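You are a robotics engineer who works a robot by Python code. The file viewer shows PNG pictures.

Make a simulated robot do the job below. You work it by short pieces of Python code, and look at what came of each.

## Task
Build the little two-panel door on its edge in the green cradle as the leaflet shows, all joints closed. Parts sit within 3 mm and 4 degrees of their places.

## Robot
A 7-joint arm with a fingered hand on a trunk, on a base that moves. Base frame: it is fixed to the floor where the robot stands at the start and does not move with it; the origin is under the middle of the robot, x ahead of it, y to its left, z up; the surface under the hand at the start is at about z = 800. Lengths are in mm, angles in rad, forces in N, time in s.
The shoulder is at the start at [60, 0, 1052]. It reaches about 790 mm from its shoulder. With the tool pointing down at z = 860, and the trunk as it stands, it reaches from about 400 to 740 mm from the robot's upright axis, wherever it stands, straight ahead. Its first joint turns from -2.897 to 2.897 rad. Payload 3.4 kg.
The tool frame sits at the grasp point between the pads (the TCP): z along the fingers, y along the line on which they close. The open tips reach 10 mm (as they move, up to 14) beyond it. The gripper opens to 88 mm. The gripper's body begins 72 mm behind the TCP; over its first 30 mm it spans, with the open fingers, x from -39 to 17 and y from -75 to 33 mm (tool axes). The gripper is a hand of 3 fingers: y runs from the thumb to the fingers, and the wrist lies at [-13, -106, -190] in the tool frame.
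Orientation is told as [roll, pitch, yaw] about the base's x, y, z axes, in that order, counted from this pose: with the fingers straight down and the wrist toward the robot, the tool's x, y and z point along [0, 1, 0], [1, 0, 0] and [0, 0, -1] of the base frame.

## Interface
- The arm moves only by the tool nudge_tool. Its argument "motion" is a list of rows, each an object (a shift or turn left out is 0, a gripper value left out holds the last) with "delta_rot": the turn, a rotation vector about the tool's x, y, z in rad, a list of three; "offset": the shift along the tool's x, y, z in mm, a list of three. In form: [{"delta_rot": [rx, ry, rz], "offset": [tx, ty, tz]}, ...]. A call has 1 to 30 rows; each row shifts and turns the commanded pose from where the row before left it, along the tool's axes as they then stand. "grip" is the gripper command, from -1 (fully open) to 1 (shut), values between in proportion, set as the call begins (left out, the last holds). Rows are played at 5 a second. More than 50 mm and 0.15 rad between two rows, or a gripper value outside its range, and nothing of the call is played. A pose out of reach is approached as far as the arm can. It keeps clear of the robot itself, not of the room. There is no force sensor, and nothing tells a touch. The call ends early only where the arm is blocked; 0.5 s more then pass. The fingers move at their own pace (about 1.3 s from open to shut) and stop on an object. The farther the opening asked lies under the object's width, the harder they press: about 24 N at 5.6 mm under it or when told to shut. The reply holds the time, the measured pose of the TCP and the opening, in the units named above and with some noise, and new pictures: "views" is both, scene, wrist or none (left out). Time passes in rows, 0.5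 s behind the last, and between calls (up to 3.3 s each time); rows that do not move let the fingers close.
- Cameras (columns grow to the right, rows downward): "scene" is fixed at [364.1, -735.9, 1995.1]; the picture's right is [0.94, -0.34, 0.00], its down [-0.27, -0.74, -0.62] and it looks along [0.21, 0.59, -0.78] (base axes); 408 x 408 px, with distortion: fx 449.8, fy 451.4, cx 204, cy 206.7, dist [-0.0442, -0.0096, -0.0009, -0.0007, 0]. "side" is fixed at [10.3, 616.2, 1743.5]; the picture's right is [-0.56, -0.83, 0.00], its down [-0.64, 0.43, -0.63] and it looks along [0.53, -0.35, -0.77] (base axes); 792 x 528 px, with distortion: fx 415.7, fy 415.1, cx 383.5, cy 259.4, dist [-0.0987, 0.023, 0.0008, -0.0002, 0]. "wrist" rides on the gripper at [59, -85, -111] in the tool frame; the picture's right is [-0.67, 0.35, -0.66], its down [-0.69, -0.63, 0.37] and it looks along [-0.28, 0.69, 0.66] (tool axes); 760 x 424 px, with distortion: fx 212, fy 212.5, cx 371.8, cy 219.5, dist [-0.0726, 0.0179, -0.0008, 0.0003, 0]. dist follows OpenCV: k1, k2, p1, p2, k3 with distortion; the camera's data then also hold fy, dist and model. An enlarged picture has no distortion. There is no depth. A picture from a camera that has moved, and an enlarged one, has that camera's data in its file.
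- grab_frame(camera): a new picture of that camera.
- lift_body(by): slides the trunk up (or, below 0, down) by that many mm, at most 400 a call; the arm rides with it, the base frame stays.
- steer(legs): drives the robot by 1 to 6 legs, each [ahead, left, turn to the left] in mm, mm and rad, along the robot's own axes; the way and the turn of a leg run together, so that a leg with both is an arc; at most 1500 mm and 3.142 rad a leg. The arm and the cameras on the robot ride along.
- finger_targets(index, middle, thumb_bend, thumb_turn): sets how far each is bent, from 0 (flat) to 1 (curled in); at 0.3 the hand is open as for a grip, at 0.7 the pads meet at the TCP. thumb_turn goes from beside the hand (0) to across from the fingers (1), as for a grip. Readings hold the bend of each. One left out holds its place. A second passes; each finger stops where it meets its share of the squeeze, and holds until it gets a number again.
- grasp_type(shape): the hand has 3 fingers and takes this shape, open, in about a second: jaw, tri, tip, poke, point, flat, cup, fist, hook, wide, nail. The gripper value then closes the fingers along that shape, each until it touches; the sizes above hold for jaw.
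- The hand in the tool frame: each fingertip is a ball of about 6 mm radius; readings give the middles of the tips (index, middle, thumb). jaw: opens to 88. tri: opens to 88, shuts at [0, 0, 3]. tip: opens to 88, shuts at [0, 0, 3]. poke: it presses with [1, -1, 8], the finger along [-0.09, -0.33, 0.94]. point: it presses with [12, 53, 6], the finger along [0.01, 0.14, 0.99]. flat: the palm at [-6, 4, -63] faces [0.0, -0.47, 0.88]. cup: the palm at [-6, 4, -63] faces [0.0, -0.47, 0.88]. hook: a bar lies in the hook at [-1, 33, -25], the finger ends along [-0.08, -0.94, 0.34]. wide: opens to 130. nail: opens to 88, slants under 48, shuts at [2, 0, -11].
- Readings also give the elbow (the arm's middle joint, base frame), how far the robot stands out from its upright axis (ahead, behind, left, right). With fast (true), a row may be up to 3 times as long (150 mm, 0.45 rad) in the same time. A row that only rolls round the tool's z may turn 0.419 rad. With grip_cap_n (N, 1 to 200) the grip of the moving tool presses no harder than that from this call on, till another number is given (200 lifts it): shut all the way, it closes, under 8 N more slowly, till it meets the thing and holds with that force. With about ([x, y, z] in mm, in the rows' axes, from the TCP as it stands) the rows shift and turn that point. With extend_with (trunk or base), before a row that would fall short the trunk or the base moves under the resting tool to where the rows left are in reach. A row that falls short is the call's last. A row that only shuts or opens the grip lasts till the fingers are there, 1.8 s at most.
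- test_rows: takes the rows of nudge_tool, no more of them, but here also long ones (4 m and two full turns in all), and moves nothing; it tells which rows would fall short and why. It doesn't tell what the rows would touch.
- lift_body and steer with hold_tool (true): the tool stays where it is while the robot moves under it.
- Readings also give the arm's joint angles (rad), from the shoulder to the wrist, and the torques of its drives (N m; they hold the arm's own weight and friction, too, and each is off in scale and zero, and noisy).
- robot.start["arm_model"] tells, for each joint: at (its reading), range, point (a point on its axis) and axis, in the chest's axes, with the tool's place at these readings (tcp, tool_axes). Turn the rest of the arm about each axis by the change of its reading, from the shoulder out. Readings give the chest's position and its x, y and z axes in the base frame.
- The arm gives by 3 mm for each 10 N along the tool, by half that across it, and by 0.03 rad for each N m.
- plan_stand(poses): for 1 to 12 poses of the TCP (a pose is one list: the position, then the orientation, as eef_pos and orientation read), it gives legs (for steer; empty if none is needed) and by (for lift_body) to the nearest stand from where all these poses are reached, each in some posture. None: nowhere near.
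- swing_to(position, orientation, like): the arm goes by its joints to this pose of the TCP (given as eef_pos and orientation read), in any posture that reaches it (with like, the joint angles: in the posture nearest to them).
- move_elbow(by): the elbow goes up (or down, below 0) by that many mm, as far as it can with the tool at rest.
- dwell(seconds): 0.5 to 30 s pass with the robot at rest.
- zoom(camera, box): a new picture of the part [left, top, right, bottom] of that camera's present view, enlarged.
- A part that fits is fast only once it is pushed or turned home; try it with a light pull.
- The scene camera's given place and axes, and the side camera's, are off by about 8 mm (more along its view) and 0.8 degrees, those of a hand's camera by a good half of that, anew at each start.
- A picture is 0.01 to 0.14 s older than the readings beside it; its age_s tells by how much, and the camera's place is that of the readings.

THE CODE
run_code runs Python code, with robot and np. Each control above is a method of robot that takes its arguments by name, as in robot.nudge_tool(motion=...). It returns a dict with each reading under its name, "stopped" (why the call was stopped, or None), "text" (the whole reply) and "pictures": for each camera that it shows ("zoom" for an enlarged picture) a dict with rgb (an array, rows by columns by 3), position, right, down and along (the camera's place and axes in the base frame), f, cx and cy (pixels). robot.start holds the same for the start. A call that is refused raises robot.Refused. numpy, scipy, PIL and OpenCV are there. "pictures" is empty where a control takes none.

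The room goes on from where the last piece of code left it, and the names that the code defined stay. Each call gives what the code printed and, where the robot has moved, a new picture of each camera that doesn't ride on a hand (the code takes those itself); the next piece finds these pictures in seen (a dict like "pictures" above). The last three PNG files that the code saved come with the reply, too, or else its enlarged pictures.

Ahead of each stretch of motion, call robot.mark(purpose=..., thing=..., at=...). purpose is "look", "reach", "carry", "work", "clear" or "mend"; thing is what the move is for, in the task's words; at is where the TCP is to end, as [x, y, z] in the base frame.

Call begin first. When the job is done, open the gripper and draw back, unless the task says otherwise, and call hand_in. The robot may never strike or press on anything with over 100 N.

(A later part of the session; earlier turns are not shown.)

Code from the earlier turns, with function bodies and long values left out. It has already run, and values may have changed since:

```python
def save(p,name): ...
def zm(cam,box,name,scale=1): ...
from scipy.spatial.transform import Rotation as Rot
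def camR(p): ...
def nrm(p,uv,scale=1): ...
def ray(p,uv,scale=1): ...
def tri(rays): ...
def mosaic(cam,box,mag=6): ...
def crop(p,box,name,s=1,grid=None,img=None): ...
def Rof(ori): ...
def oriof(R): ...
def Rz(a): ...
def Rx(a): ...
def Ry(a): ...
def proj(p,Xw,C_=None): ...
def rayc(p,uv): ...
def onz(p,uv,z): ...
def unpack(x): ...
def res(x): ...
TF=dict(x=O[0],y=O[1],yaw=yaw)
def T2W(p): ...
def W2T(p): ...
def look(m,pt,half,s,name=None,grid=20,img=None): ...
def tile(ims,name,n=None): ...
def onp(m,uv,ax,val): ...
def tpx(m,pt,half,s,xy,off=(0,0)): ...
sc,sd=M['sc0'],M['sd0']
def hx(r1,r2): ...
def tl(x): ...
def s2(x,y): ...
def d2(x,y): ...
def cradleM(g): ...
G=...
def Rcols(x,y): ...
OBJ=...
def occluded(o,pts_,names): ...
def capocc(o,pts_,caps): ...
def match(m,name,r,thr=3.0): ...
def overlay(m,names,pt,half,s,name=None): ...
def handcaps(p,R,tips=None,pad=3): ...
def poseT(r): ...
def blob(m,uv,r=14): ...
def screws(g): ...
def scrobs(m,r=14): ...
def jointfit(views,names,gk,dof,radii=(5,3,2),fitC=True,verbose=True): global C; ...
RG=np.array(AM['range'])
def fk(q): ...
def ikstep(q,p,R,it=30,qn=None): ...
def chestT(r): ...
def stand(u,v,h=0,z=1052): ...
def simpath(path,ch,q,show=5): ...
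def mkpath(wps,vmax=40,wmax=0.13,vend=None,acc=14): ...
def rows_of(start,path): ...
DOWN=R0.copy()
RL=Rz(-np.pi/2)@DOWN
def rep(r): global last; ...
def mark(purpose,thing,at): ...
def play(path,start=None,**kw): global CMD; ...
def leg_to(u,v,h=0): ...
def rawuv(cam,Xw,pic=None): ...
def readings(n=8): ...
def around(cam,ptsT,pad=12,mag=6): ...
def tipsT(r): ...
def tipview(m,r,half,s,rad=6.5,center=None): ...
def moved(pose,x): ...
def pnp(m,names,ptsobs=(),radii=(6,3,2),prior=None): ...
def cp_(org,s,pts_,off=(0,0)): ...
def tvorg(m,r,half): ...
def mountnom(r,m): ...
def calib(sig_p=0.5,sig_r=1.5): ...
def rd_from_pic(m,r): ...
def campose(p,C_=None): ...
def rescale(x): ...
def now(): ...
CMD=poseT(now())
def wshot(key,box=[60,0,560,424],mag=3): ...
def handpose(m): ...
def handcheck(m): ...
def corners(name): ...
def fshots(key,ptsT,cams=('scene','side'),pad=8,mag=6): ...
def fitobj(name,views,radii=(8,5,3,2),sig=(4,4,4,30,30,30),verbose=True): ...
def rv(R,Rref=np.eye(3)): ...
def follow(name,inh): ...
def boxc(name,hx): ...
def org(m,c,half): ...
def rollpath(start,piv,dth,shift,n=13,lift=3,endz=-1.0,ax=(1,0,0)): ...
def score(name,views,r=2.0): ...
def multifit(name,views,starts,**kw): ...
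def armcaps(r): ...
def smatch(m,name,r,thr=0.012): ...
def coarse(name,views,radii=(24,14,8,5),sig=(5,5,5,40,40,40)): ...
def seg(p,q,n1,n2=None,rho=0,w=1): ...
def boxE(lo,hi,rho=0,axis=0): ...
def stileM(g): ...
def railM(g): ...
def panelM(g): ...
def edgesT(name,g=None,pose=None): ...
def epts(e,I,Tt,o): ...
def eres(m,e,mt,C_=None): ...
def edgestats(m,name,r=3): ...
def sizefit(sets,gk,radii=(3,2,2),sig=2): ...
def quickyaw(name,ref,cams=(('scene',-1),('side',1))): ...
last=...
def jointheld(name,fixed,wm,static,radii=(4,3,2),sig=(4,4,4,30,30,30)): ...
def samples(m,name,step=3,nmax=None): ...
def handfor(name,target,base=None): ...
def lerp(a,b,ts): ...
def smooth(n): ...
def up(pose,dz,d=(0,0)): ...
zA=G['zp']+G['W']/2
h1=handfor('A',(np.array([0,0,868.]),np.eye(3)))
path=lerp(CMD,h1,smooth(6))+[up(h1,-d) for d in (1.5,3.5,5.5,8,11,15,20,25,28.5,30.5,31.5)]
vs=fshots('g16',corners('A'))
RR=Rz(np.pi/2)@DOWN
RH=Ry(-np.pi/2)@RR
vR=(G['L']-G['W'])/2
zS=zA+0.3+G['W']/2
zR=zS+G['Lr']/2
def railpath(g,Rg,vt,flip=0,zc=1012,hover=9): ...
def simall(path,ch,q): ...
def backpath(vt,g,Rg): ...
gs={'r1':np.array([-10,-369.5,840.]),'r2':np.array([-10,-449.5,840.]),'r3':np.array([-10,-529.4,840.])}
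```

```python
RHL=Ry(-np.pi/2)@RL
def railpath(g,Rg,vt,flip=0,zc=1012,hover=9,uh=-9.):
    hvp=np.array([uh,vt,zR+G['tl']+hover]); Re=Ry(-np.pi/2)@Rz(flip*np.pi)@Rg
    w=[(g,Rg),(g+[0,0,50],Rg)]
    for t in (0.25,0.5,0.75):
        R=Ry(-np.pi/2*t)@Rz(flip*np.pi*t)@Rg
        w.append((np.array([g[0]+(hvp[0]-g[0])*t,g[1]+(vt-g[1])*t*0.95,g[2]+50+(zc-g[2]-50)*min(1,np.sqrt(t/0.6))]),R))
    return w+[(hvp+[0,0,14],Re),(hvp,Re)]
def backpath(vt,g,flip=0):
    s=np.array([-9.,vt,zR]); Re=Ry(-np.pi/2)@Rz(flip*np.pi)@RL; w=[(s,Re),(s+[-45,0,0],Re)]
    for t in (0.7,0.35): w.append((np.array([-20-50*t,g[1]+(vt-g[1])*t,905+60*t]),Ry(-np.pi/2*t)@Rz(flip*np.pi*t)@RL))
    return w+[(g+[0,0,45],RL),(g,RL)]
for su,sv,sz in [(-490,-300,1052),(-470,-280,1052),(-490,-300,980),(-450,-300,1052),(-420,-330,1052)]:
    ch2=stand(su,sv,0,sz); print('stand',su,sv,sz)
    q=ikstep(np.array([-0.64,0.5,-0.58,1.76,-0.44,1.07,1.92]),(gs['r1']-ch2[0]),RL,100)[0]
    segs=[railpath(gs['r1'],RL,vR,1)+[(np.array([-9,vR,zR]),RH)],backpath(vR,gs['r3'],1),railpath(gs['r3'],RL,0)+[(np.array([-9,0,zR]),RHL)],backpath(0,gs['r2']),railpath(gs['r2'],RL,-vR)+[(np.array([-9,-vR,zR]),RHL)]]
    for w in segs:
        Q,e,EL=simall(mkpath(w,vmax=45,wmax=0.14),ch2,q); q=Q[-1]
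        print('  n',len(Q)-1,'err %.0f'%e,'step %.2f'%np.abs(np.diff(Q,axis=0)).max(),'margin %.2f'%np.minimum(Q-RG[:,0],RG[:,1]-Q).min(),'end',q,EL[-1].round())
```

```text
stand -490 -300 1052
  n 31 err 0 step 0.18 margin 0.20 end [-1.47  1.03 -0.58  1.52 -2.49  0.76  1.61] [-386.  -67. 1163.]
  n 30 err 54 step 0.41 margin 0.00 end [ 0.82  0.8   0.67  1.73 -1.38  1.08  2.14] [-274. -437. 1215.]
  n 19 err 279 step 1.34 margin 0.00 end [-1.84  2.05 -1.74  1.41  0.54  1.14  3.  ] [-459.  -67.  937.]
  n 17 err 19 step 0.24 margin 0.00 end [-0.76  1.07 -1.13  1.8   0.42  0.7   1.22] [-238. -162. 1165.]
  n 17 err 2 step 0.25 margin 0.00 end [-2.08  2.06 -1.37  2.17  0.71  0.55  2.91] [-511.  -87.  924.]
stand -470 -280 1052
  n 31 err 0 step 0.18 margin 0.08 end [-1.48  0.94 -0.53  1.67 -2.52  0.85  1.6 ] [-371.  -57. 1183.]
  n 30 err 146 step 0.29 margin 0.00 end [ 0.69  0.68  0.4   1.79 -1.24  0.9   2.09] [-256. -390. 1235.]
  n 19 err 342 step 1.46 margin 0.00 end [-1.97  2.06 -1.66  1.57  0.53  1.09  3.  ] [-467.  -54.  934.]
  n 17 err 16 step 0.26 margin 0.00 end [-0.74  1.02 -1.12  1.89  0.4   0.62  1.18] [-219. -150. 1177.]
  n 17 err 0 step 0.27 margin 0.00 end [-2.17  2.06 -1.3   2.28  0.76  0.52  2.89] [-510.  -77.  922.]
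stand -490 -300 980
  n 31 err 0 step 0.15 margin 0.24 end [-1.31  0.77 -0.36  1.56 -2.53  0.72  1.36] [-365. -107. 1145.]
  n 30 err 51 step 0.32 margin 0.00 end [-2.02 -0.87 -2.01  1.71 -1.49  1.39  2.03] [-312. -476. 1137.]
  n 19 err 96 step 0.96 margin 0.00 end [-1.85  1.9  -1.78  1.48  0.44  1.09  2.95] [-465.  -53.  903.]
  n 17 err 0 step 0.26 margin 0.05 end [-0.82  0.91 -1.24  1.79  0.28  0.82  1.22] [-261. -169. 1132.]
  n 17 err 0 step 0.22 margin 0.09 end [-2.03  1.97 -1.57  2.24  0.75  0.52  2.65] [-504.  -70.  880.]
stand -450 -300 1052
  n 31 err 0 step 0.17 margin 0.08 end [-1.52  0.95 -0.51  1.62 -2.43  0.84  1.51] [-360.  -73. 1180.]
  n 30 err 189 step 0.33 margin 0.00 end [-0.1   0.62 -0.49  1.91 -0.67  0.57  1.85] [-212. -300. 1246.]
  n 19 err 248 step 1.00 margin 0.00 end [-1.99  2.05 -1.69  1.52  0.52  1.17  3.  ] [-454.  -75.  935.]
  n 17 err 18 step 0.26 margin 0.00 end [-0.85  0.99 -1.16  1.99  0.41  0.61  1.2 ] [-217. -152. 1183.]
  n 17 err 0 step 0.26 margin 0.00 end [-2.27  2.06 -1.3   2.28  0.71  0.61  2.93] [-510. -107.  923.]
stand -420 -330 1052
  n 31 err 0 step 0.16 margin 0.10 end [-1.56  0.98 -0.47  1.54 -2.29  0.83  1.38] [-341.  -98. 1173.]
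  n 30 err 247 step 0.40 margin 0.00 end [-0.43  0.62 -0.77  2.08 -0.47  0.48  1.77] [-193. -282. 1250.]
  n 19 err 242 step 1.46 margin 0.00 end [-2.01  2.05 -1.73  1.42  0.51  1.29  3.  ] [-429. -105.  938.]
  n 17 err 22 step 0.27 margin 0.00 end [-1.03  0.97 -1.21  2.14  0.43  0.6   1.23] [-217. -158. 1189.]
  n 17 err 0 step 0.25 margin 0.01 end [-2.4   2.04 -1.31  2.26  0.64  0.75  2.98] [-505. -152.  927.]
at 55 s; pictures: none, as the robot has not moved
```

```python
def iksol(pose,ch,q0,it=150):
    q,e,ps=ikstep(np.array(q0,float),(pose[0]-ch[0])@ch[1],ch[1].T@pose[1],it); return q,e
def fkT(q,ch):
    x,R,ps,_=fk(q); return ch[1]@x+ch[0],ch[1]@R
def jointwps(qs,ch,n=4):
    out=[]
    for a,b in zip(qs[:-1],qs[1:]):
        out+=[fkT(a+(b-a)*t,ch) for t in np.arange(1,n)/n]+[fkT(b,ch)]
    return out
for su,sv,sz in [(-500,-335,1052),(-510,-340,1052),(-495,-335,1100)]:
    ch2=stand(su,sv,0,sz); print('stand',su,sv,sz)
    K={}
    for n,pose,q0 in [('r1 RL',(gs['r1'],RL),[-0.6,0.7,-0.6,1.8,-0.3,0.9,2]),('r3 RR',(gs['r3'],RR),[0.6,1,0,1,0.3,1.4,-1.9]),('r2 RR',(gs['r2'],RR),[0.5,0.9,0,1.3,0.3,1.2,-1.9]),
        ('left',(np.array([-9,vR,zR]),RH),[-1,1,0,1.3,0.7,-0.6,-1.6]),('mid',(np.array([-9,0,zR]),RH),[-0.74,0.62,0,2.15,0.13,-1.2,-1.6]),('right',(np.array([-9,-vR,zR]),RH),[-0.3,0.5,-0.2,2.5,-0.4,-1.5,-1.4])]:
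        K[n],e=iksol(pose,ch2,q0); print('  ',n,K[n],'%.1f'%e)
ch2=stand(-505,-338)
qa_,_=iksol((gs['r1']+[0,0,110],RL),ch2,K['r1 RL']); qb_,_=iksol((np.array([-9,vR-20,1015]),RH),ch2,K['left'])
w=jointwps([qa_,qb_],ch2,8)
for p,R in w: print(p.round(),R[:,0],R[:,2])
```

```text
stand -500 -335 1052
   r1 RL [-0.64  0.76 -0.58  1.73 -0.32  0.88  1.97] 0.0
   r3 RR [ 0.69  1.07  0.19  1.    0.37  1.45 -2.26] 0.0
   r2 RR [ 0.61  0.9   0.23  1.32  0.42  1.25 -2.21] 0.0
   left [-1.17  1.04 -0.17  1.3   0.63 -0.79 -1.88] 0.0
   mid [-0.76  0.63  0.    2.11  0.13 -1.18 -1.62] 0.0
   right [-0.33  0.49 -0.19  2.47 -0.48 -1.44 -1.41] 0.0
stand -510 -340 1052
   r1 RL [-0.63  0.79 -0.57  1.68 -0.31  0.91  1.96] 0.0
   r3 RR [ 0.67  1.1   0.19  0.95  0.37  1.47 -2.23] 0.0
   r2 RR [ 0.59  0.93  0.23  1.27  0.42  1.26 -2.19] 0.0
   left [-1.16  1.07 -0.18  1.23  0.63 -0.76 -1.89] 0.0
   mid [-0.76  0.65 -0.    2.07  0.12 -1.15 -1.62] 0.0
   right [-0.34  0.5  -0.18  2.43 -0.47 -1.42 -1.4 ] 0.0
stand -495 -335 1100
   r1 RL [-0.63  0.88 -0.56  1.73 -0.3   0.79  2.02] 0.0
   r3 RR [ 0.7   1.16  0.19  1.    0.36  1.38 -2.3 ] 0.0
   r2 RR [ 0.62  1.    0.23  1.32  0.41  1.17 -2.26] 0.0
   left [-1.17  1.16 -0.16  1.24  0.62 -0.86 -1.85] 0.0
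   mid [-0.77  0.8   0.    2.06  0.13 -1.29 -1.61] 0.0
   right [-0.31  0.71 -0.16  2.41 -0.45 -1.59 -1.47] 0.0
[  20. -280.  924.] [ 0.84  0.55 -0.05] [-0.11  0.08 -0.99]
[  38. -191.  909.] [ 0.41  0.91 -0.03] [-0.15  0.04 -0.99]
[  46. -106.  904.] [-0.1   0.99 -0.05] [-0.04 -0.05 -1.  ]
[ 48. -27. 909.] [-0.51  0.84 -0.18] [ 0.19 -0.1  -0.98]
[ 45.  45. 924.] [-0.68  0.59 -0.43] [ 0.49 -0.08 -0.87]
[ 35. 105. 949.] [-0.61  0.35 -0.71] [ 0.76 -0.02 -0.65]
[ 17. 150. 981.] [-0.34  0.16 -0.92] [ 0.94  0.02 -0.35]
[  -9.  177. 1015.] [ 0.  0. -1.] [1. 0. 0.]
at 55 s; pictures: none, as the robot has not moved
```

```python
mark('clear','first stile',[0,-10,925])
p,R=CMD
path=[(p+[0,0,1.5],R),(p+[0,0,1.5],R)]; path+=mkpath([path[-1],(np.array([0,-5,925.]),DOWN)],vmax=30)
r=play(path,grip=-0.32)
mark('reach','left rail',gs['r1'])
lg=leg_to(-505,-338); print(lg)
r=rep(robot.steer(legs=[lg],hold_tool=True)); CMD=poseT(r); print(CMD[1],r['elbow'])
```

```text
t 56.8 stopped None | T pos [  0.38  -4.68 926.2 ] | width 59.2 bend [0.43, 0.44, 0.43, 0.99] | q [ 1.64  0.7   0.9   1.67 -0.02  0.59 -0.96] | tq [ -0.44 -10.56   3.45  -5.02   0.23  -0.17   0.09]
   tips [[5.4, 34.8, 3.8], [-9.5, 35.4, 3.4], [-0.3, -35.3, 2.9]] base [-412.17  333.33] 0.008 chest z 1051.3
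   rows 7 miss [0.38 0.32 1.2 ] mrad [ 2.   -2.   -3.07]
[-95.49056884366618, -670.9579553815666, -0.007931976983294287]
t 62.2 stopped None | T pos [  0.7   -2.58 923.8 ] | width 59.2 bend [0.43, 0.44, 0.43, 0.99] | q [ 1.45  0.21  1.12  2.25  0.23  0.2  -0.61] | tq [-0.25 -4.2   1.05 -5.02  0.07 -0.38  0.06]
   tips [[5.4, 34.8, 3.8], [-9.5, 35.4, 3.4], [-0.3, -35.3, 2.9]] base [-447.38   99.08] 0.002 chest z 1052.7
[[ 0.  1.  0.]
 [ 1. -0.  0.]
 [ 0.  0. -1.]] [205.7, 142.7, 1305.4]
at 62 s; pictures: scene, side
```

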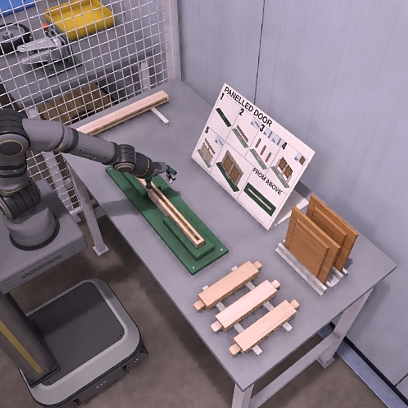

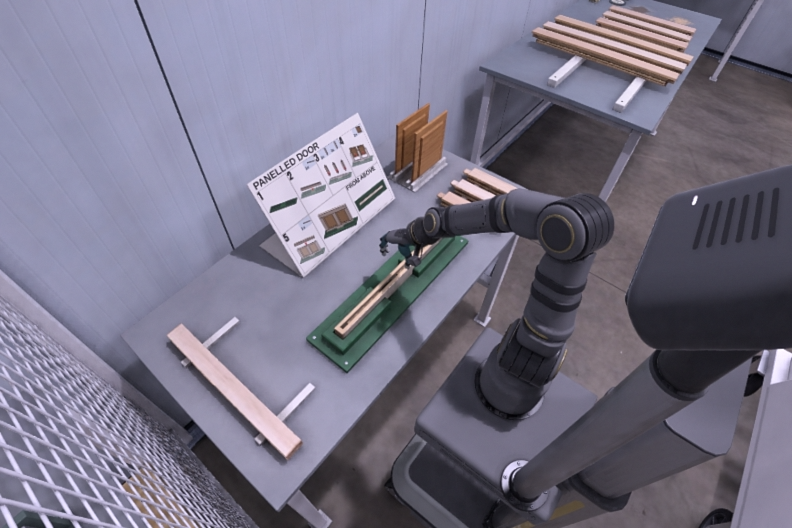

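```python
print(r['text'][:300])
lg=leg_to(-505,-338); print(lg)
r=rep(robot.steer(legs=[lg])); CMD=poseT(r); print(CMD[1],r['elbow'])
vs=fshots('g17',corners('A')); fitobj('A',vs,radii=(4,3,2),sig=(2,2,2,10,10,10)); print(zA,rv(OBJ['A'][1]))
tile([overlay(v,['A'],OBJ['A'][0],h,800/(2*h)) for v,h in zip(vs,(400,450))],'a.png')
```

```text
t: 62.2
eef_pos: [548.3, 209.4, 923.8]
orientation: [0.002, -0.002, 0.288]
width: 59.2
shape: jaw
bend: [0.43, 0.44, 0.43, 0.99]
fingertips: [[5.4, 34.8, 3.8], [-9.5, 35.4, 3.4], [-0.3, -35.3, 2.9]]
joint angles: [1.454, 0.211, 1.124, 2.253, 0.23, 0.195, -0.606]
joint torques: [-0.25, -4.2, 1.05, -5
[-58.045934292930795, -437.0237100147838, -0.0019319769832942812]
t 65.0 stopped None | T pos [ -59.01 -449.65  924.6 ] | width 59.2 bend [0.43, 0.44, 0.43, 0.99] | q [ 1.45  0.21  1.12  2.25  0.23  0.2  -0.61] | tq [-0.08 -4.66  0.95 -4.89  0.07 -0.43  0.08]
   tips [[5.4, 34.8, 3.8], [-9.5, 35.4, 3.4], [-0.3, -35.3, 2.9]] base [-506.82 -351.62] -0.009 chest z 1052.2
[[ 0.01  1.    0.  ]
 [ 1.   -0.01  0.  ]
 [ 0.    0.   -1.  ]] [274.4, -302.9, 1304.1]
A n [223, 221] med [np.float64(0.25), np.float64(0.34)] sd [0.1  0.08 0.13 0.61 4.74 0.35] pos [ -0.44  -0.19 838.97]
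838.5648250843233 [-1.62 -5.41 -0.67]
at 65 s; pictures: scene, side, a.png
```

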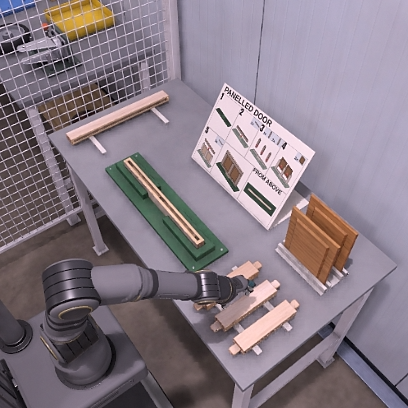

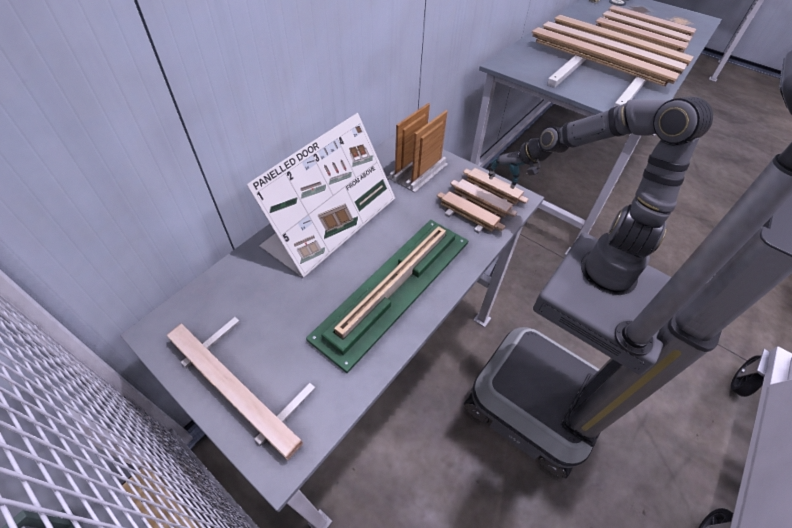

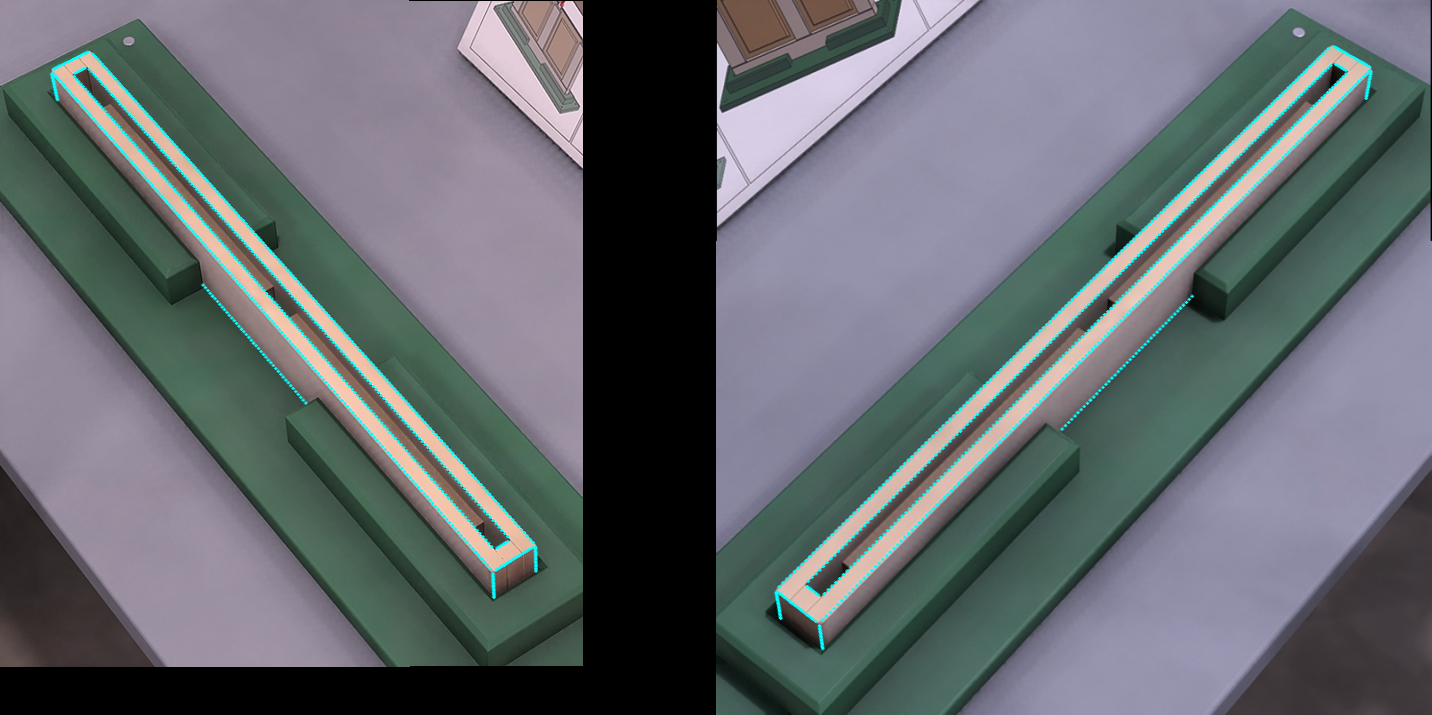

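```python
AC=OBJ['A']; vsA=vs
tile([look(vs[0],[0,y,858],40,6) for y in (197,0,-197)]+[look(vs[1],[0,y,858],40,6) for y in (197,0,-197)],'a.png',3)
G['tt']=9.5
sets=sizefit([[n,OBJ[n],[sc,sd]] for n in ('r1','r2','r3')],['Lr','tw','tt','tl','trho'],radii=(3,2,2))
for n,pose,_ in sets: print(n,pose[0],rv(pose[1],OBJ[n][1])); OBJ[n]=pose
tile([overlay(sc,['r1'],[-115,-370,827],70,5),overlay(sd,['r1'],[-115,-370,827],70,5)],'b.png')
pre=(np.array([-10,-369.5,872.]),RL)
path=mkpath([CMD,(np.array([-25,-392,912.]),Rz(-1.1)@DOWN),pre],vmax=40,wmax=0.14)
print(robot.test_rows(motion=rows_of(CMD,path))['text']); _=simpath(path,chestT(last),last['joint angles'],3)
```

```text
3 0.226 {'Lr': 189.18, 'tw': 23.27, 'tt': 7.03, 'tl': 26.32, 'trho': 1.44}
2 0.198 {'Lr': 189.24, 'tw': 23.21, 'tt': 6.9, 'tl': 26.2, 'trho': 1.26}
2 0.195 {'Lr': 189.26, 'tw': 23.2, 'tt': 6.87, 'tl': 26.17, 'trho': 1.22}
r1 [ -10.44 -369.58  827.57] [-8.02 -1.65 -0.35]
r2 [ -10.38 -449.52  827.66] [-13.04  -1.18   0.01]
r3 [ -10.52 -529.37  827.81] [-9.43 -0.77  0.05]
every row is in reach
fingertips at the last pose, as now bent (base frame): [[658.0, -177.0, 868.0], [645.0, -181.0, 869.0], [633.0, -111.0, 869.0]]
0 [ -58. -447.  925.] q [ 1.38  0.18  1.06  2.26  0.23  0.18 -0.54] err 0.0 elb [-406. -404. 1306.] wr [-164. -455. 1114.]
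3 [ -47. -427.  923.] q [ 0.31  0.1   0.16  2.26 -0.83  0.22  1.01] err 0.0 elb [-390. -361. 1308.] wr [-149. -397. 1113.]
6 [ -34. -406.  917.] q [ 0.08  0.21  0.13  2.14 -1.03  0.6   1.69] err 0.0 elb [-360. -351. 1300.] wr [-114. -336. 1107.]
9 [ -20. -385.  905.] q [-0.04  0.4   0.13  1.91 -0.91  0.94  2.  ] err 0.0 elb [-314. -339. 1278.] wr [ -66. -289. 1094.]
12 [ -11. -371.  875.] q [-0.13  0.6   0.08  1.71 -0.78  1.11  2.2 ] err 0.0 elb [-274. -323. 1248.] wr [ -27. -266. 1065.]
13 [ -10. -370.  872.] q [-0.15  0.62  0.06  1.68 -0.76  1.12  2.21] err 0.0 elb [-270. -320. 1244.] wr [ -23. -264. 1062.]
at 65 s; pictures: scene, side, a.png, b.png
```

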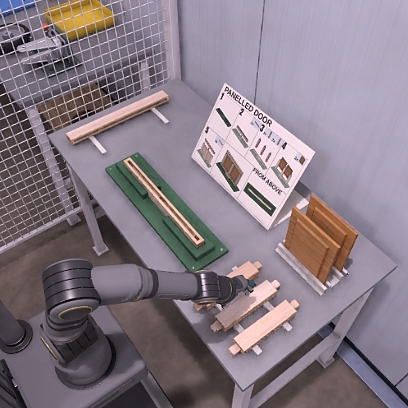

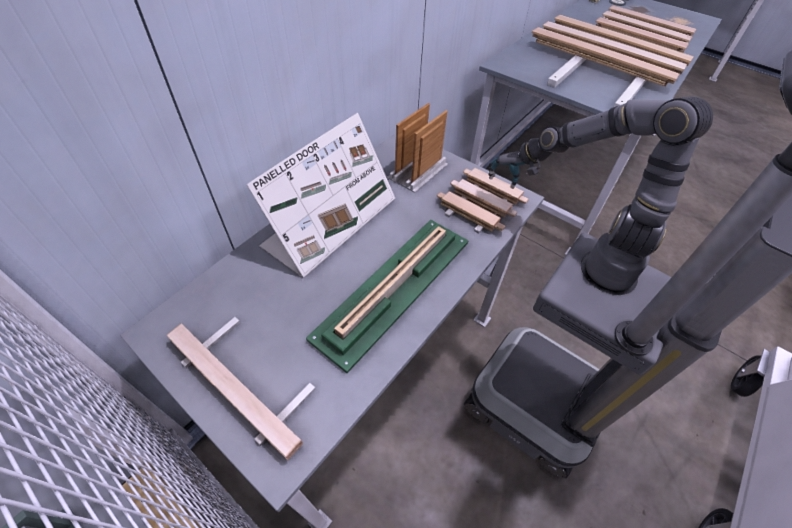

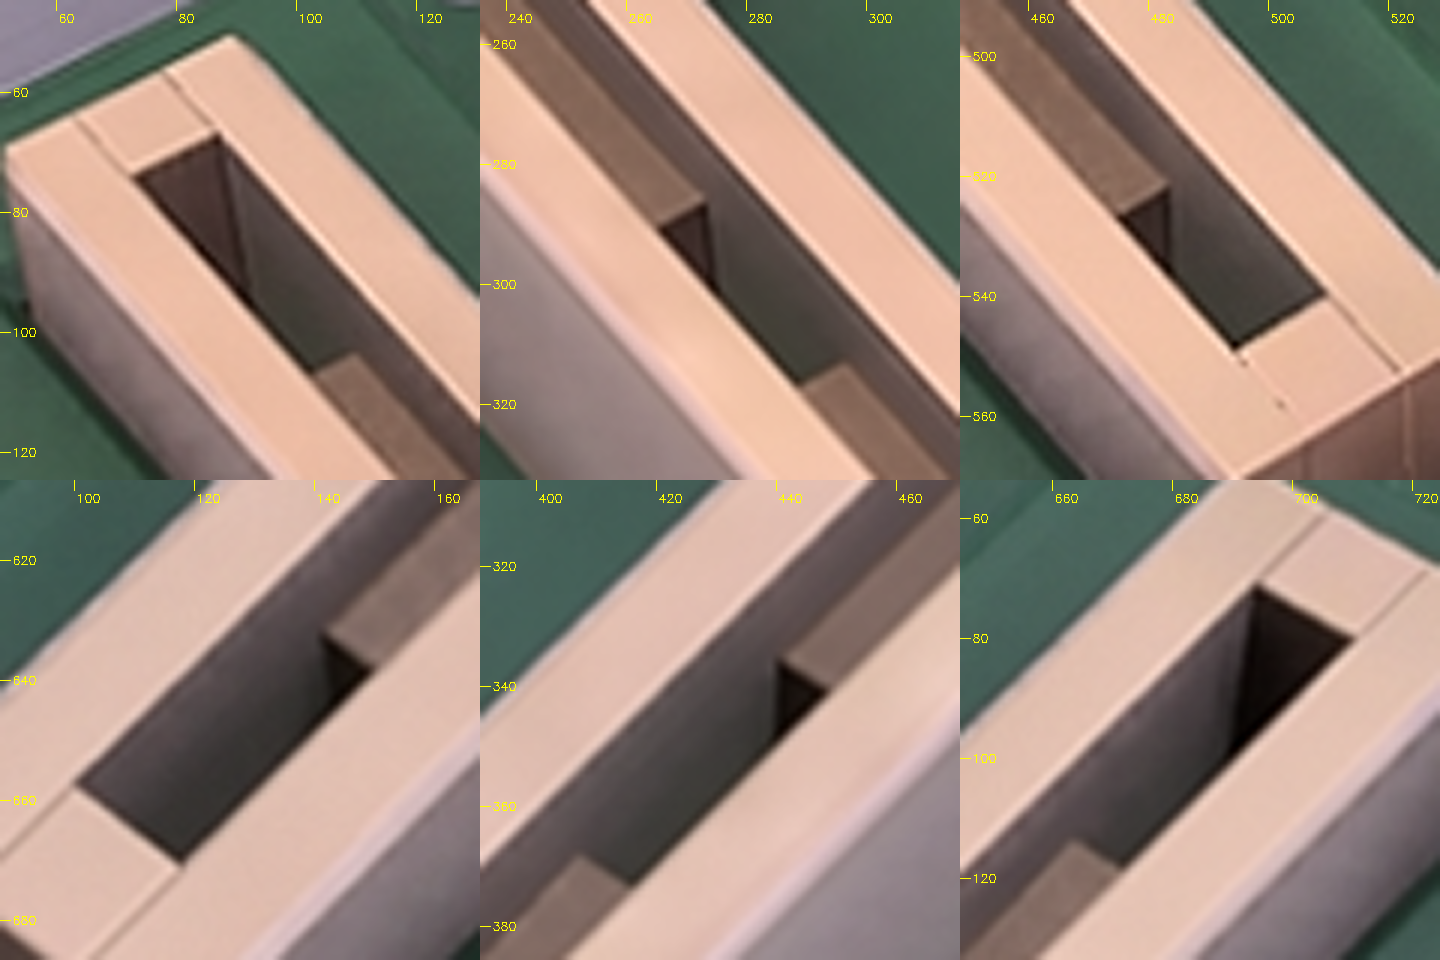

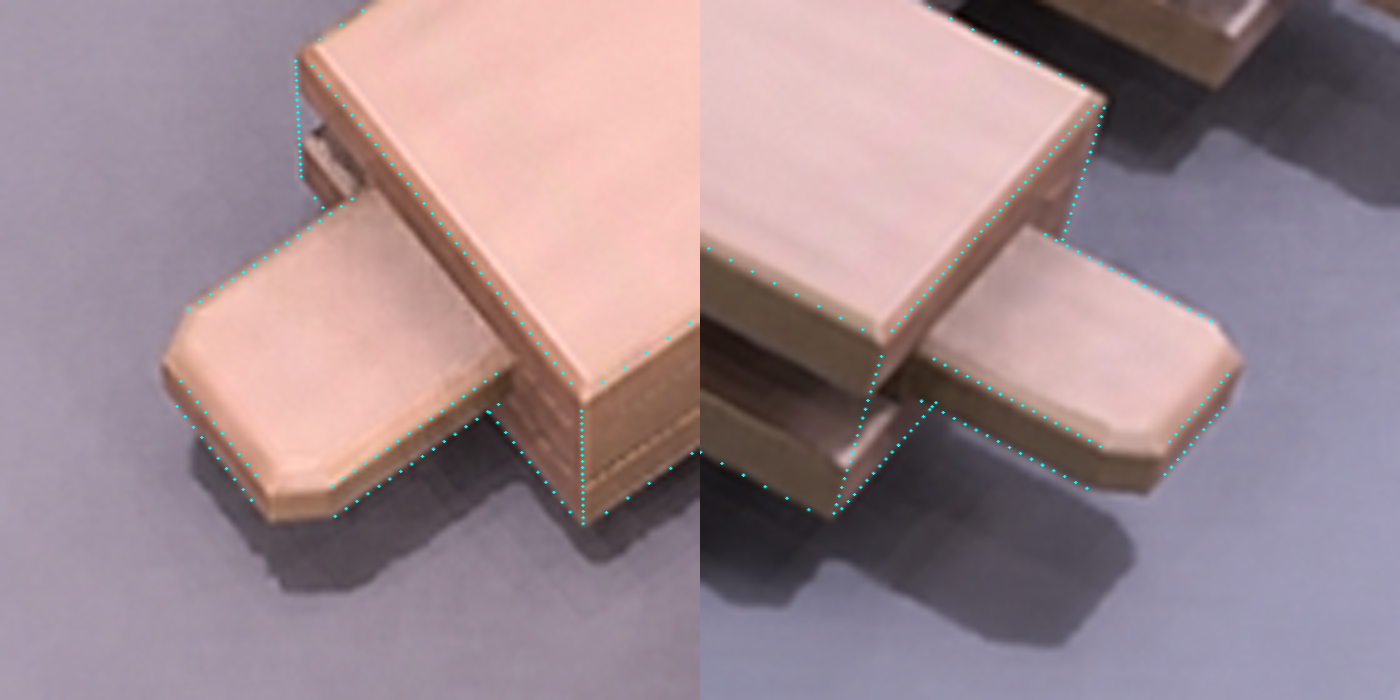

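```python
for y,k,a,b in [(197,0,(220,135),(76,784)),(197,0,(355,353),(322,633)),(0,1,(704,202),(582,853)),(0,1,(845,364),(779,658)),(-197,2,(1168,186),(1073,841)),(-197,2,(1324,294),(1254,584))]:
    x,e=tri([rayc(vs[0],tpx(vs[0],[0,y,858],40,6,a,(480*k,0))),rayc(vs[1],tpx(vs[1],[0,y,858],40,6,b,(480*k,480)))]); print(W2T(x),e)
mark('reach','left rail',gs['r1'])
r=play(path,grip=-0.25)
w18=wshot('w18'); pnp(w18,['r1','r2','r3'],radii=(10,6,3,2)); ph,Rh=handcheck(w18); print('true minus command',ph-CMD[0],rv(Rh,CMD[1]))
overlay(w18,['r1','r2','r3'],[-10,-369,830],1000,0.7,'a.png');
```

```text
[  4.55 208.46 860.82] [0.1, 0.1]
[  4.39 185.23 849.99] [0.1, 0.1]
[  4.32  11.33 850.3 ] [0.1, 0.1]
[  4.29 -12.26 850.05] [0.2, 0.2]
[   4.37 -185.68  850.55] [0.0, 0.0]
[   4.14 -208.92  861.61] [0.1, 0.1]
t 69.3 stopped None | T pos [ -11.22 -367.83  871.7 ] | width 55.5 bend [0.45, 0.45, 0.45, 0.99] | q [-0.1   0.62  0.12  1.69 -0.79  1.14  2.23] | tq [  0.27 -11.44  -0.04  -4.61  -0.33   0.18   0.01]
   tips [[4.9, 33.5, 3.5], [-8.3, 33.5, 2.9], [0.1, -34.3, 2.1]] base [-506.76 -351.43] -0.009 chest z 1052.2
   rows 14 miss [-1.22  1.67 -0.3 ] mrad [-1.   -1.    0.73]
pnp n 577 med 0.22 sd [0.21 0.09 0.21 0.82 0.92 0.49]
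hand by picture [  -9.08 -369.11  871.85] minus reading [ 1.92  1.44 -0.22] [ 1.64 -1.34 -1.1 ]
true minus command [ 0.92  0.39 -0.15] [-1.4  -2.06  1.11]
at 69 s; pictures: scene, side, a.png
```

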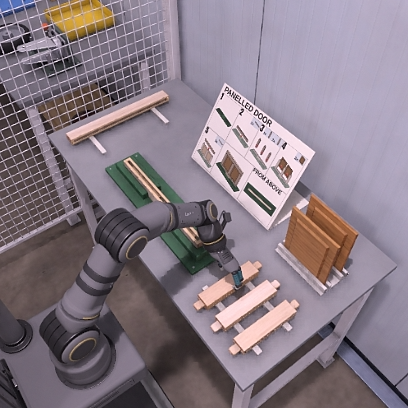

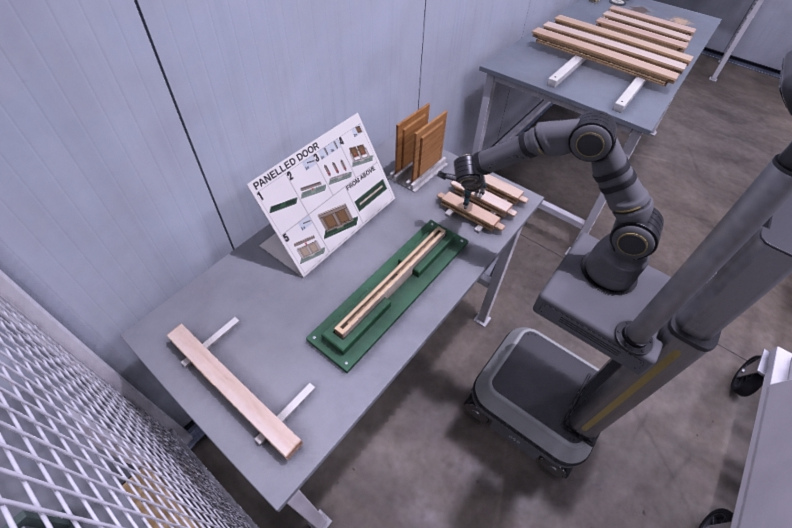

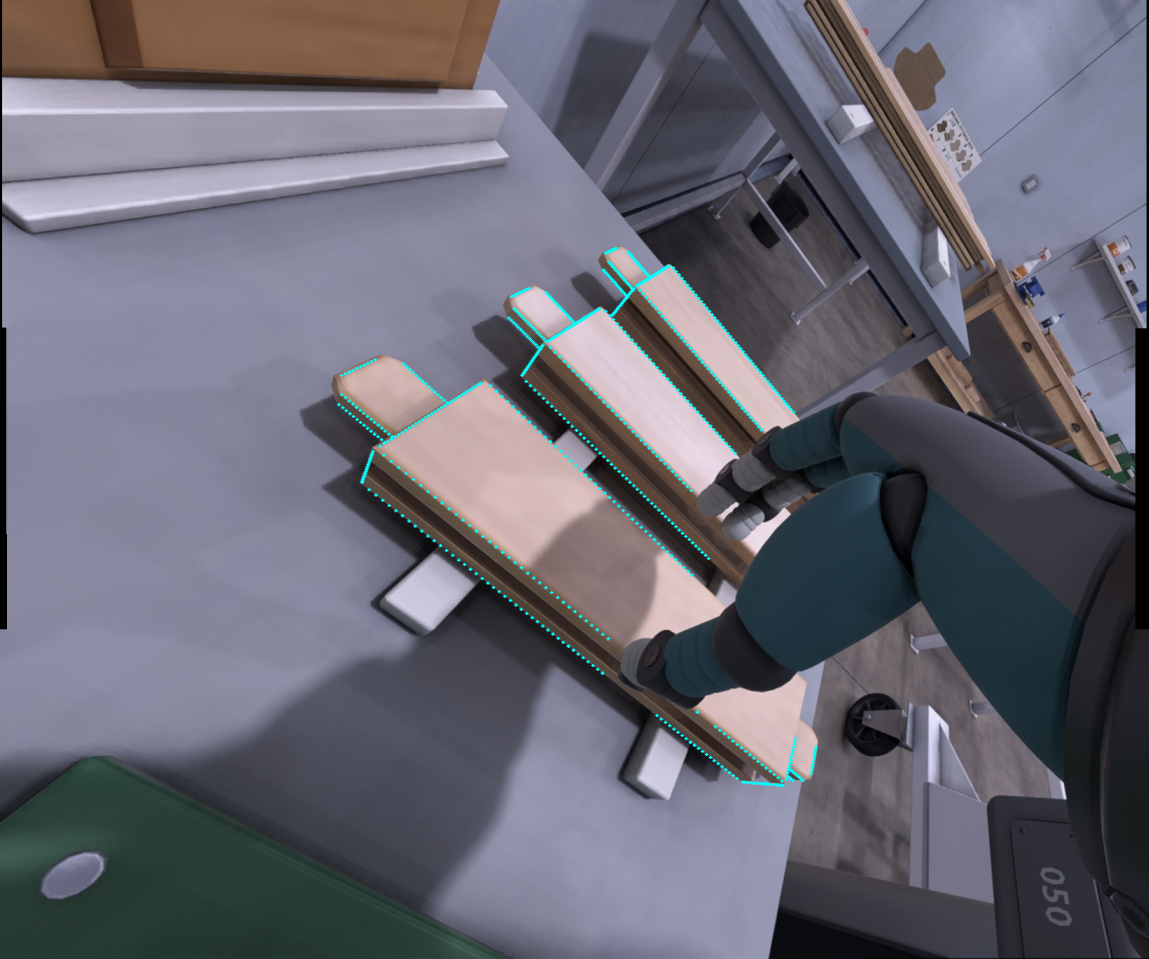

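```python
g=np.array([-9.9,-370.0,838.4])
r=play(mkpath([CMD,(g,RL)],vmax=14))
r=play([CMD],grip=1,grip_cap_n=20)
R1_0=OBJ['r1']
w19=wshot('w19'); pnp(w19,['r2','r3','r1'],radii=(10,6,3,2))
vs=fshots('g19',corners('r1')); jointheld('r1',vs,w19,['r2','r3']); print(OBJ['r1'][0]-R1_0[0],rv(OBJ['r1'][1],R1_0[1])); ph,Rh=handpose(w19)
print(ph+np.array(last['fingertips'])@Rh.T)
tile([tipview(w19,now(),200,2),tipview(vs[0],now(),80,5)],'a.png')
```

```text
t 70.5 stopped None | T pos [  -9.69 -368.28  837.4 ] | width 55.5 bend [0.45, 0.45, 0.45, 0.99] | q [-0.12  0.7   0.1   1.68 -0.82  1.08  2.29] | tq [ -0.24 -11.58  -0.16  -4.43  -0.33   0.17   0.08]
   tips [[4.9, 33.5, 3.5], [-8.3, 33.5, 2.9], [0.1, -34.3, 2.1]] base [-506.76 -351.43] -0.009 chest z 1052.2
   rows 3 miss [ 0.21  1.72 -1.  ] mrad [-3.   -1.    0.73]
t 72.0 stopped None | T pos [  -9.76 -368.16  836.9 ] | width 37.7 bend [0.53, 0.53, 0.54, 1.0] | q [-0.12  0.7   0.1   1.68 -0.82  1.08  2.29] | tq [ -0.01 -12.42  -0.15  -4.5   -0.35   0.3    0.05]
   tips [[5.6, 24.8, 2.8], [-9.1, 24.9, 3.3], [0.2, -26.6, 3.5]] base [-506.76 -351.43] -0.009 chest z 1052.2
   rows 1 miss [ 0.14  1.84 -1.5 ] mrad [-1.   -1.    0.73]
pnp n 508 med 0.41 sd [0.19 0.07 0.15 0.63 0.86 0.66]
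r1 n [283, 287] 220 [170, 157] med [np.float64(0.24), np.float64(0.16), np.float64(0.34)] sd [0.06 0.05 0.07 4.03 0.77 0.58]
   pos [ -10.32 -368.08  827.64]
hand by picture [  -8.75 -369.2   837.26] minus reading [1.38 0.17 0.64] [-1.36 -0.71 -0.61]
[0.12 1.5  0.07] [-2.84  0.86 -4.95]
[[  -3.16 -394.01  834.5 ]
 [ -17.86 -394.1   833.98]
 [  -8.53 -342.6   833.72]]
at 72 s; pictures: scene, side, a.png
```

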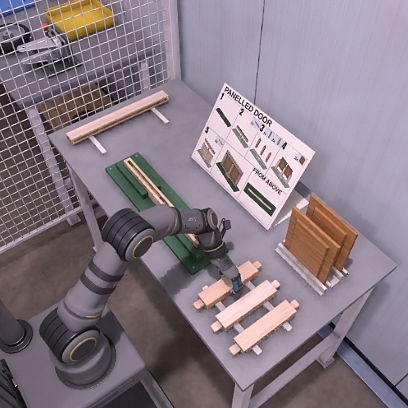

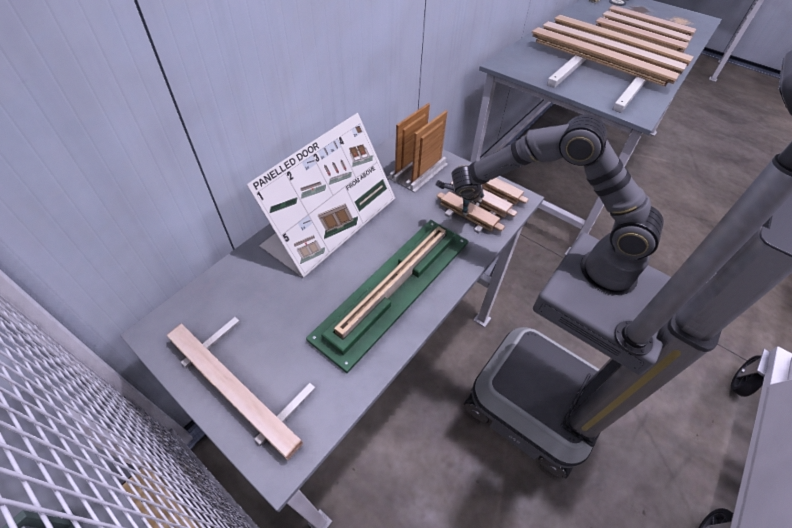

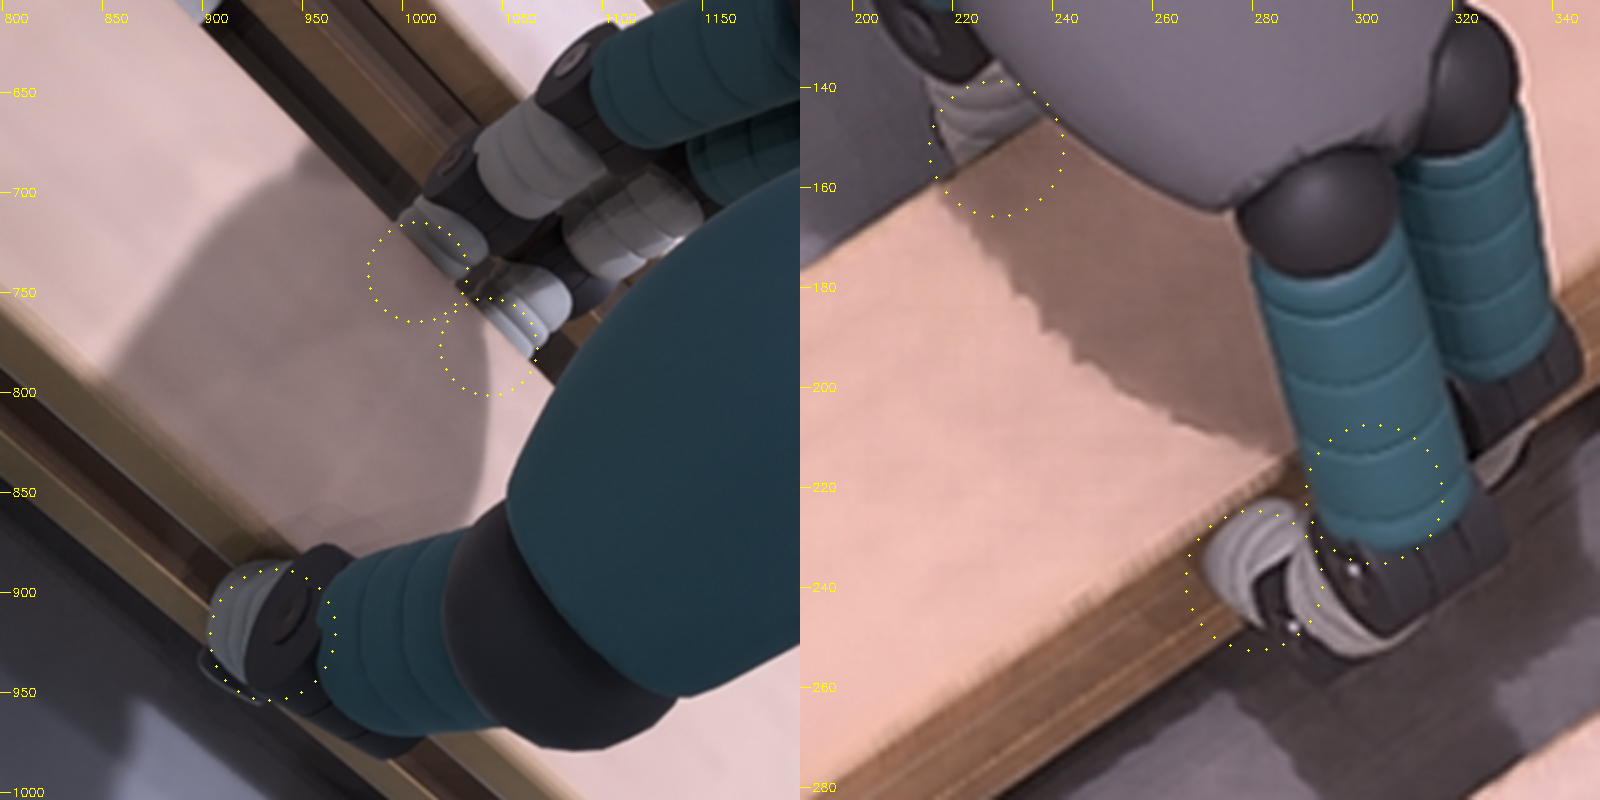

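```python
def inhand(name,h): return ((OBJ[name][0]-h[0])@h[1],h[1].T@OBJ[name][1])
def place(inh,target):
    R=target[1]@inh[1].T; return target[0]-R@inh[0],R
inh=inhand('r1',(ph,Rh)); print(inh)
zS=AC[0][2]+G['W']/2; zR=zS+G['Lr']/2; zH=zR+G['tl']+7
MV={'L':196.85,'M':-0.45,'R':-197.3}; MU=-0.55
RHr=np.array([[0,0,1.],[0,1,0],[-1,0,0]])
Rfin=RH@np.round(inh[1]); print(Rfin)
hv=place(inh,(np.array([MU,MV['L'],zH]),Rfin)); print(hv)
ch=chestT(last); q0=np.array(last['joint angles'])
l1=(CMD[0]+[0,6,62],Rz(0.1)@RL)
qa_,_=iksol(l1,ch,q0); qb_,e=iksol(hv,ch,K['left']); print(qa_,qb_,e)
jw=jointwps([qa_,qb_],ch,8)
zs=[930,950,965,978,992,1004,1010]
w=[l1]+[(np.array([p[0]*0.7+hv[0][0]*0.3,p[1],z]),R) for (p,R),z in zip(jw[:-1],zs)]+[hv]
def railclear(path,inh):
    c=np.array([[a*13.7,b*22.5,z] for a in(-1,1) for b in(-1,1) for z in(-94.6,94.6)]+[[0,b*11,z] for b in(-1,1) for z in(-121,121)])
    return [np.array(p+R@inh[0]+c@(R@inh[1]).T) for p,R in path]
p1_=mkpath([CMD,(CMD[0]+[0,0,25],RL),l1],vmax=25,vend=12); p2_=mkpath(w,vmax=48,wmax=0.147,acc=25); print(len(p1_),len(p2_))
Q,e,EL=simall(p1_+p2_,ch,q0); print(e,np.abs(np.diff(Q,axis=0)).max(0)); print(Q[::4])
for c in railclear(p2_,inh)[::3]: print(c[c[:,2].argmin()].round())
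for part in (p1_,): print(robot.test_rows(motion=rows_of(CMD,(p1_+p2_)[1::2]+[p2_[-1]]))['text'])
```

```text
(array([-1.59, -1.13,  9.61]), array([[ 0.  ,  0.  , -1.  ],
       [-0.01, -1.  , -0.  ],
       [-1.  ,  0.01, -0.  ]]))
[[-1. -0.  0.]
 [ 0. -1. -0.]
 [ 0. -0.  1.]]
(array([-10.15, 198.07, 987.64]), array([[-0.  ,  0.01,  1.  ],
       [-0.  ,  1.  , -0.01],
       [-1.  , -0.  , -0.  ]]))
[-0.12  0.53  0.12  1.73 -0.8   1.13  2.13] [-1.18  1.02 -0.19  1.22  0.71 -0.71 -1.97] 0.006885696341717617
4 30
0.048776751404044 [0.21 0.06 0.25 0.03 0.43 0.11 0.38]
[[-0.12  0.7   0.1   1.68 -0.82  1.08  2.29]
 [-0.16  0.53  0.06  1.73 -0.77  1.11  2.12]
 [-0.15  0.47  0.18  1.67 -0.65  1.05  1.68]
 [-0.13  0.48  0.36  1.58 -0.55  0.94  1.2 ]
 [-0.14  0.54  0.52  1.5  -0.56  0.77  0.79]
 [-0.21  0.62  0.61  1.44 -0.72  0.54  0.5 ]
 [-0.5   0.65  0.41  1.4  -1.11  0.28  0.52]
 [-0.82  0.74  0.14  1.34 -2.24  0.31  1.3 ]
 [-1.02  0.94  0.04  1.25 -2.48  0.67  1.13]]
[  86. -362.  879.]
[  86. -252.  893.]
[  69. -142.  912.]
[   3. -232.  923.]
[  48. -154.  934.]
[-57.  65. 952.]
[-58. 103. 940.]
[-66. 158. 923.]
[-38. 180. 901.]
[ -8. 187. 877.]
every row is in reach
fingertips at the last pose, as now bent (base frame): [[476.0, 423.0, 982.0], [476.0, 423.0, 996.0], [490.0, 373.0, 987.0]]
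at 72 s; pictures: scene, side
```

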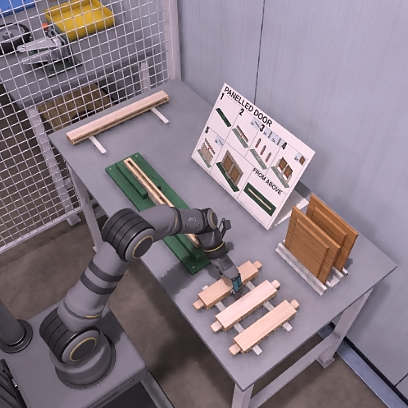

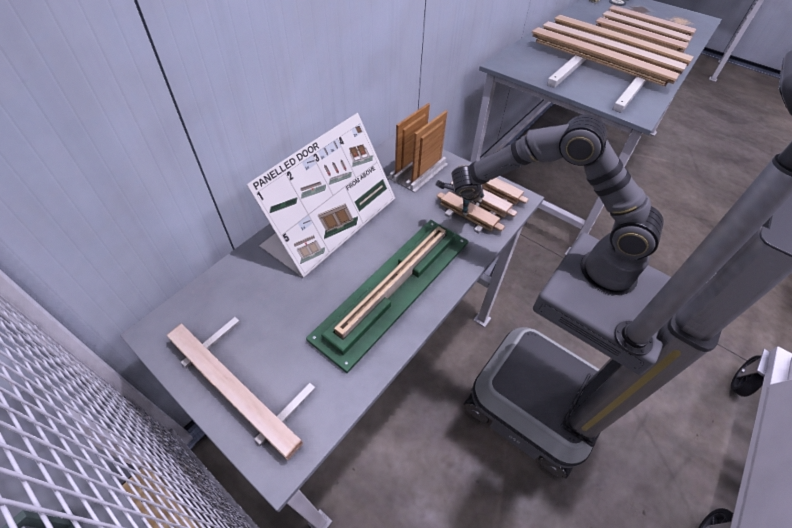

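```python
l1=(np.array([-10,-310,975.]),Rz(0.55)@RL); l2=up(hv,26)
p1_=mkpath([CMD,(CMD[0]+[0,2,35],RL),l1],vmax=35,wmax=0.13,vend=10)
Q,e,EL=simall(p1_,ch,q0); qa_=Q[-1]; qb_,e=iksol(l2,ch,K['left']); print(len(p1_),qa_,qb_,e)
jw=jointwps([qa_,qb_],ch,14)
for (p,R),c in zip(jw,railclear(jw,inh)): print(p.round(),c[c[:,2].argmin()].round())
```

```text
8 [-0.2   0.28  0.14  1.82 -0.8   1.04  1.77] [-1.19  0.96 -0.19  1.23  0.73 -0.67 -2.01] 0.008100042278058803
[  -4. -257.  958.] [  72. -202.  930.]
[   0. -206.  945.] [  57. -130.  917.]
[   4. -156.  936.] [   4. -253.  908.]
[   7. -108.  931.] [  34. -201.  902.]
[ 10. -62. 929.] [  61. -145.  902.]
[ 13. -19. 929.] [-56.  47. 902.]
[ 16.  22. 932.] [-60.  73. 894.]
[ 19.  60. 938.] [-56.  97. 885.]
[ 21.  95. 947.] [-47. 119. 879.]
[ 21. 125. 958.] [-59. 159. 873.]
[ 18. 151. 971.] [-43. 173. 869.]
[ 13. 172. 985.] [-26. 184. 871.]
[  4. 187. 999.] [-11. 188. 880.]
[ -10.  198. 1014.] [ -1. 208. 894.]
at 72 s; pictures: none, as the robot has not moved
```

```python
l1=(np.array([-10,-305,988.]),Rz(0.6)@RL); l2=up(hv,52)
p1_=mkpath([CMD,(CMD[0]+[0,2,35],RL),l1],vmax=35,wmax=0.13,vend=10)
Q,e,EL=simall(p1_,ch,q0); qb_,e=iksol(l2,ch,K['left'])
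print(min(c[:,2].min() for c in railclear(jointwps([Q[-1],qb_],ch,14),inh)))
def swing(pose,like):
    global CMD
    r=rep(robot.swing_to(position=[float(v) for v in T2W(pose[0])],orientation=[float(v) for v in oriof(Rz(TF['yaw'])@pose[1])],like=[float(v) for v in like])); CMD=pose
    p,R=poseT(r); print('   miss',p-pose[0],rv(R,pose[1])); return r
mark('carry','left rail',hv[0]-[0,0,33])
r=play(p1_)
print(oriof(Rz(TF['yaw'])@l2[1]))
r=swing(l2,qb_)
follow('r1',inh); pred=OBJ['r1']
vs=fshots('g20',corners('r1')); coarse('r1',vs); fitobj('r1',vs,radii=(4,3,2)); print(OBJ['r1'][0]-pred[0],rv(OBJ['r1'][1],pred[1]),rv(OBJ['r1'][1],Rfin))
tile([overlay(v,['r1'],OBJ['r1'][0],h,800/(2*h)) for v,h in zip(vs,(250,300))],'a.png')
```

```text
893.7853971629422
t 74.3 stopped None | T pos [  -9.54 -304.02  987.2 ] | width 36.0 bend [0.53, 0.53, 0.54, 1.0] | q [-0.13  0.26  0.23  1.81 -0.81  1.05  1.72] | tq [ -0.26 -10.06   0.18  -5.6   -0.53  -0.06   0.06]
   tips [[5.6, 24.8, 2.8], [-9.7, 24.8, 3.4], [0.2, -26.6, 3.5]] base [-506.76 -351.43] -0.009 chest z 1052.2
   rows 8 miss [ 0.46  0.98 -0.8 ] mrad [-2.83  4.12  2.73]
[-1.57  0.    1.85]
t 78.8 stopped None | T pos [  -9.85  197.77 1038.  ] | width 35.1 bend [0.53, 0.53, 0.55, 1.0] | q [-1.21  0.89 -0.23  1.25  0.76 -0.62 -2.03] | tq [ -0.45 -14.81  -1.98  -6.62  -0.2   -1.03  -0.04]
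   tips [[5.6, 24.8, 2.8], [-9.0, 24.4, 3.8], [0.2, -26.6, 3.5]] base [-506.76 -351.43] -0.009 chest z 1049.9
   miss [ 0.3  -0.29 -1.64] [1.27 3.12 4.61]
coarse [142, 127] 0.7 [   1.19  196.81 1039.86]
r1 n [268, 228] med [np.float64(0.43), np.float64(0.32)] sd [0.07 0.06 0.14 0.74 0.74 4.67] pos [   0.86  197.11 1040.14]
[ 1.33  0.52 -0.58] [ 4.04 44.33  7.48] [ 2.76 49.34 11.08]
at 79 s; pictures: scene, side, a.png
```

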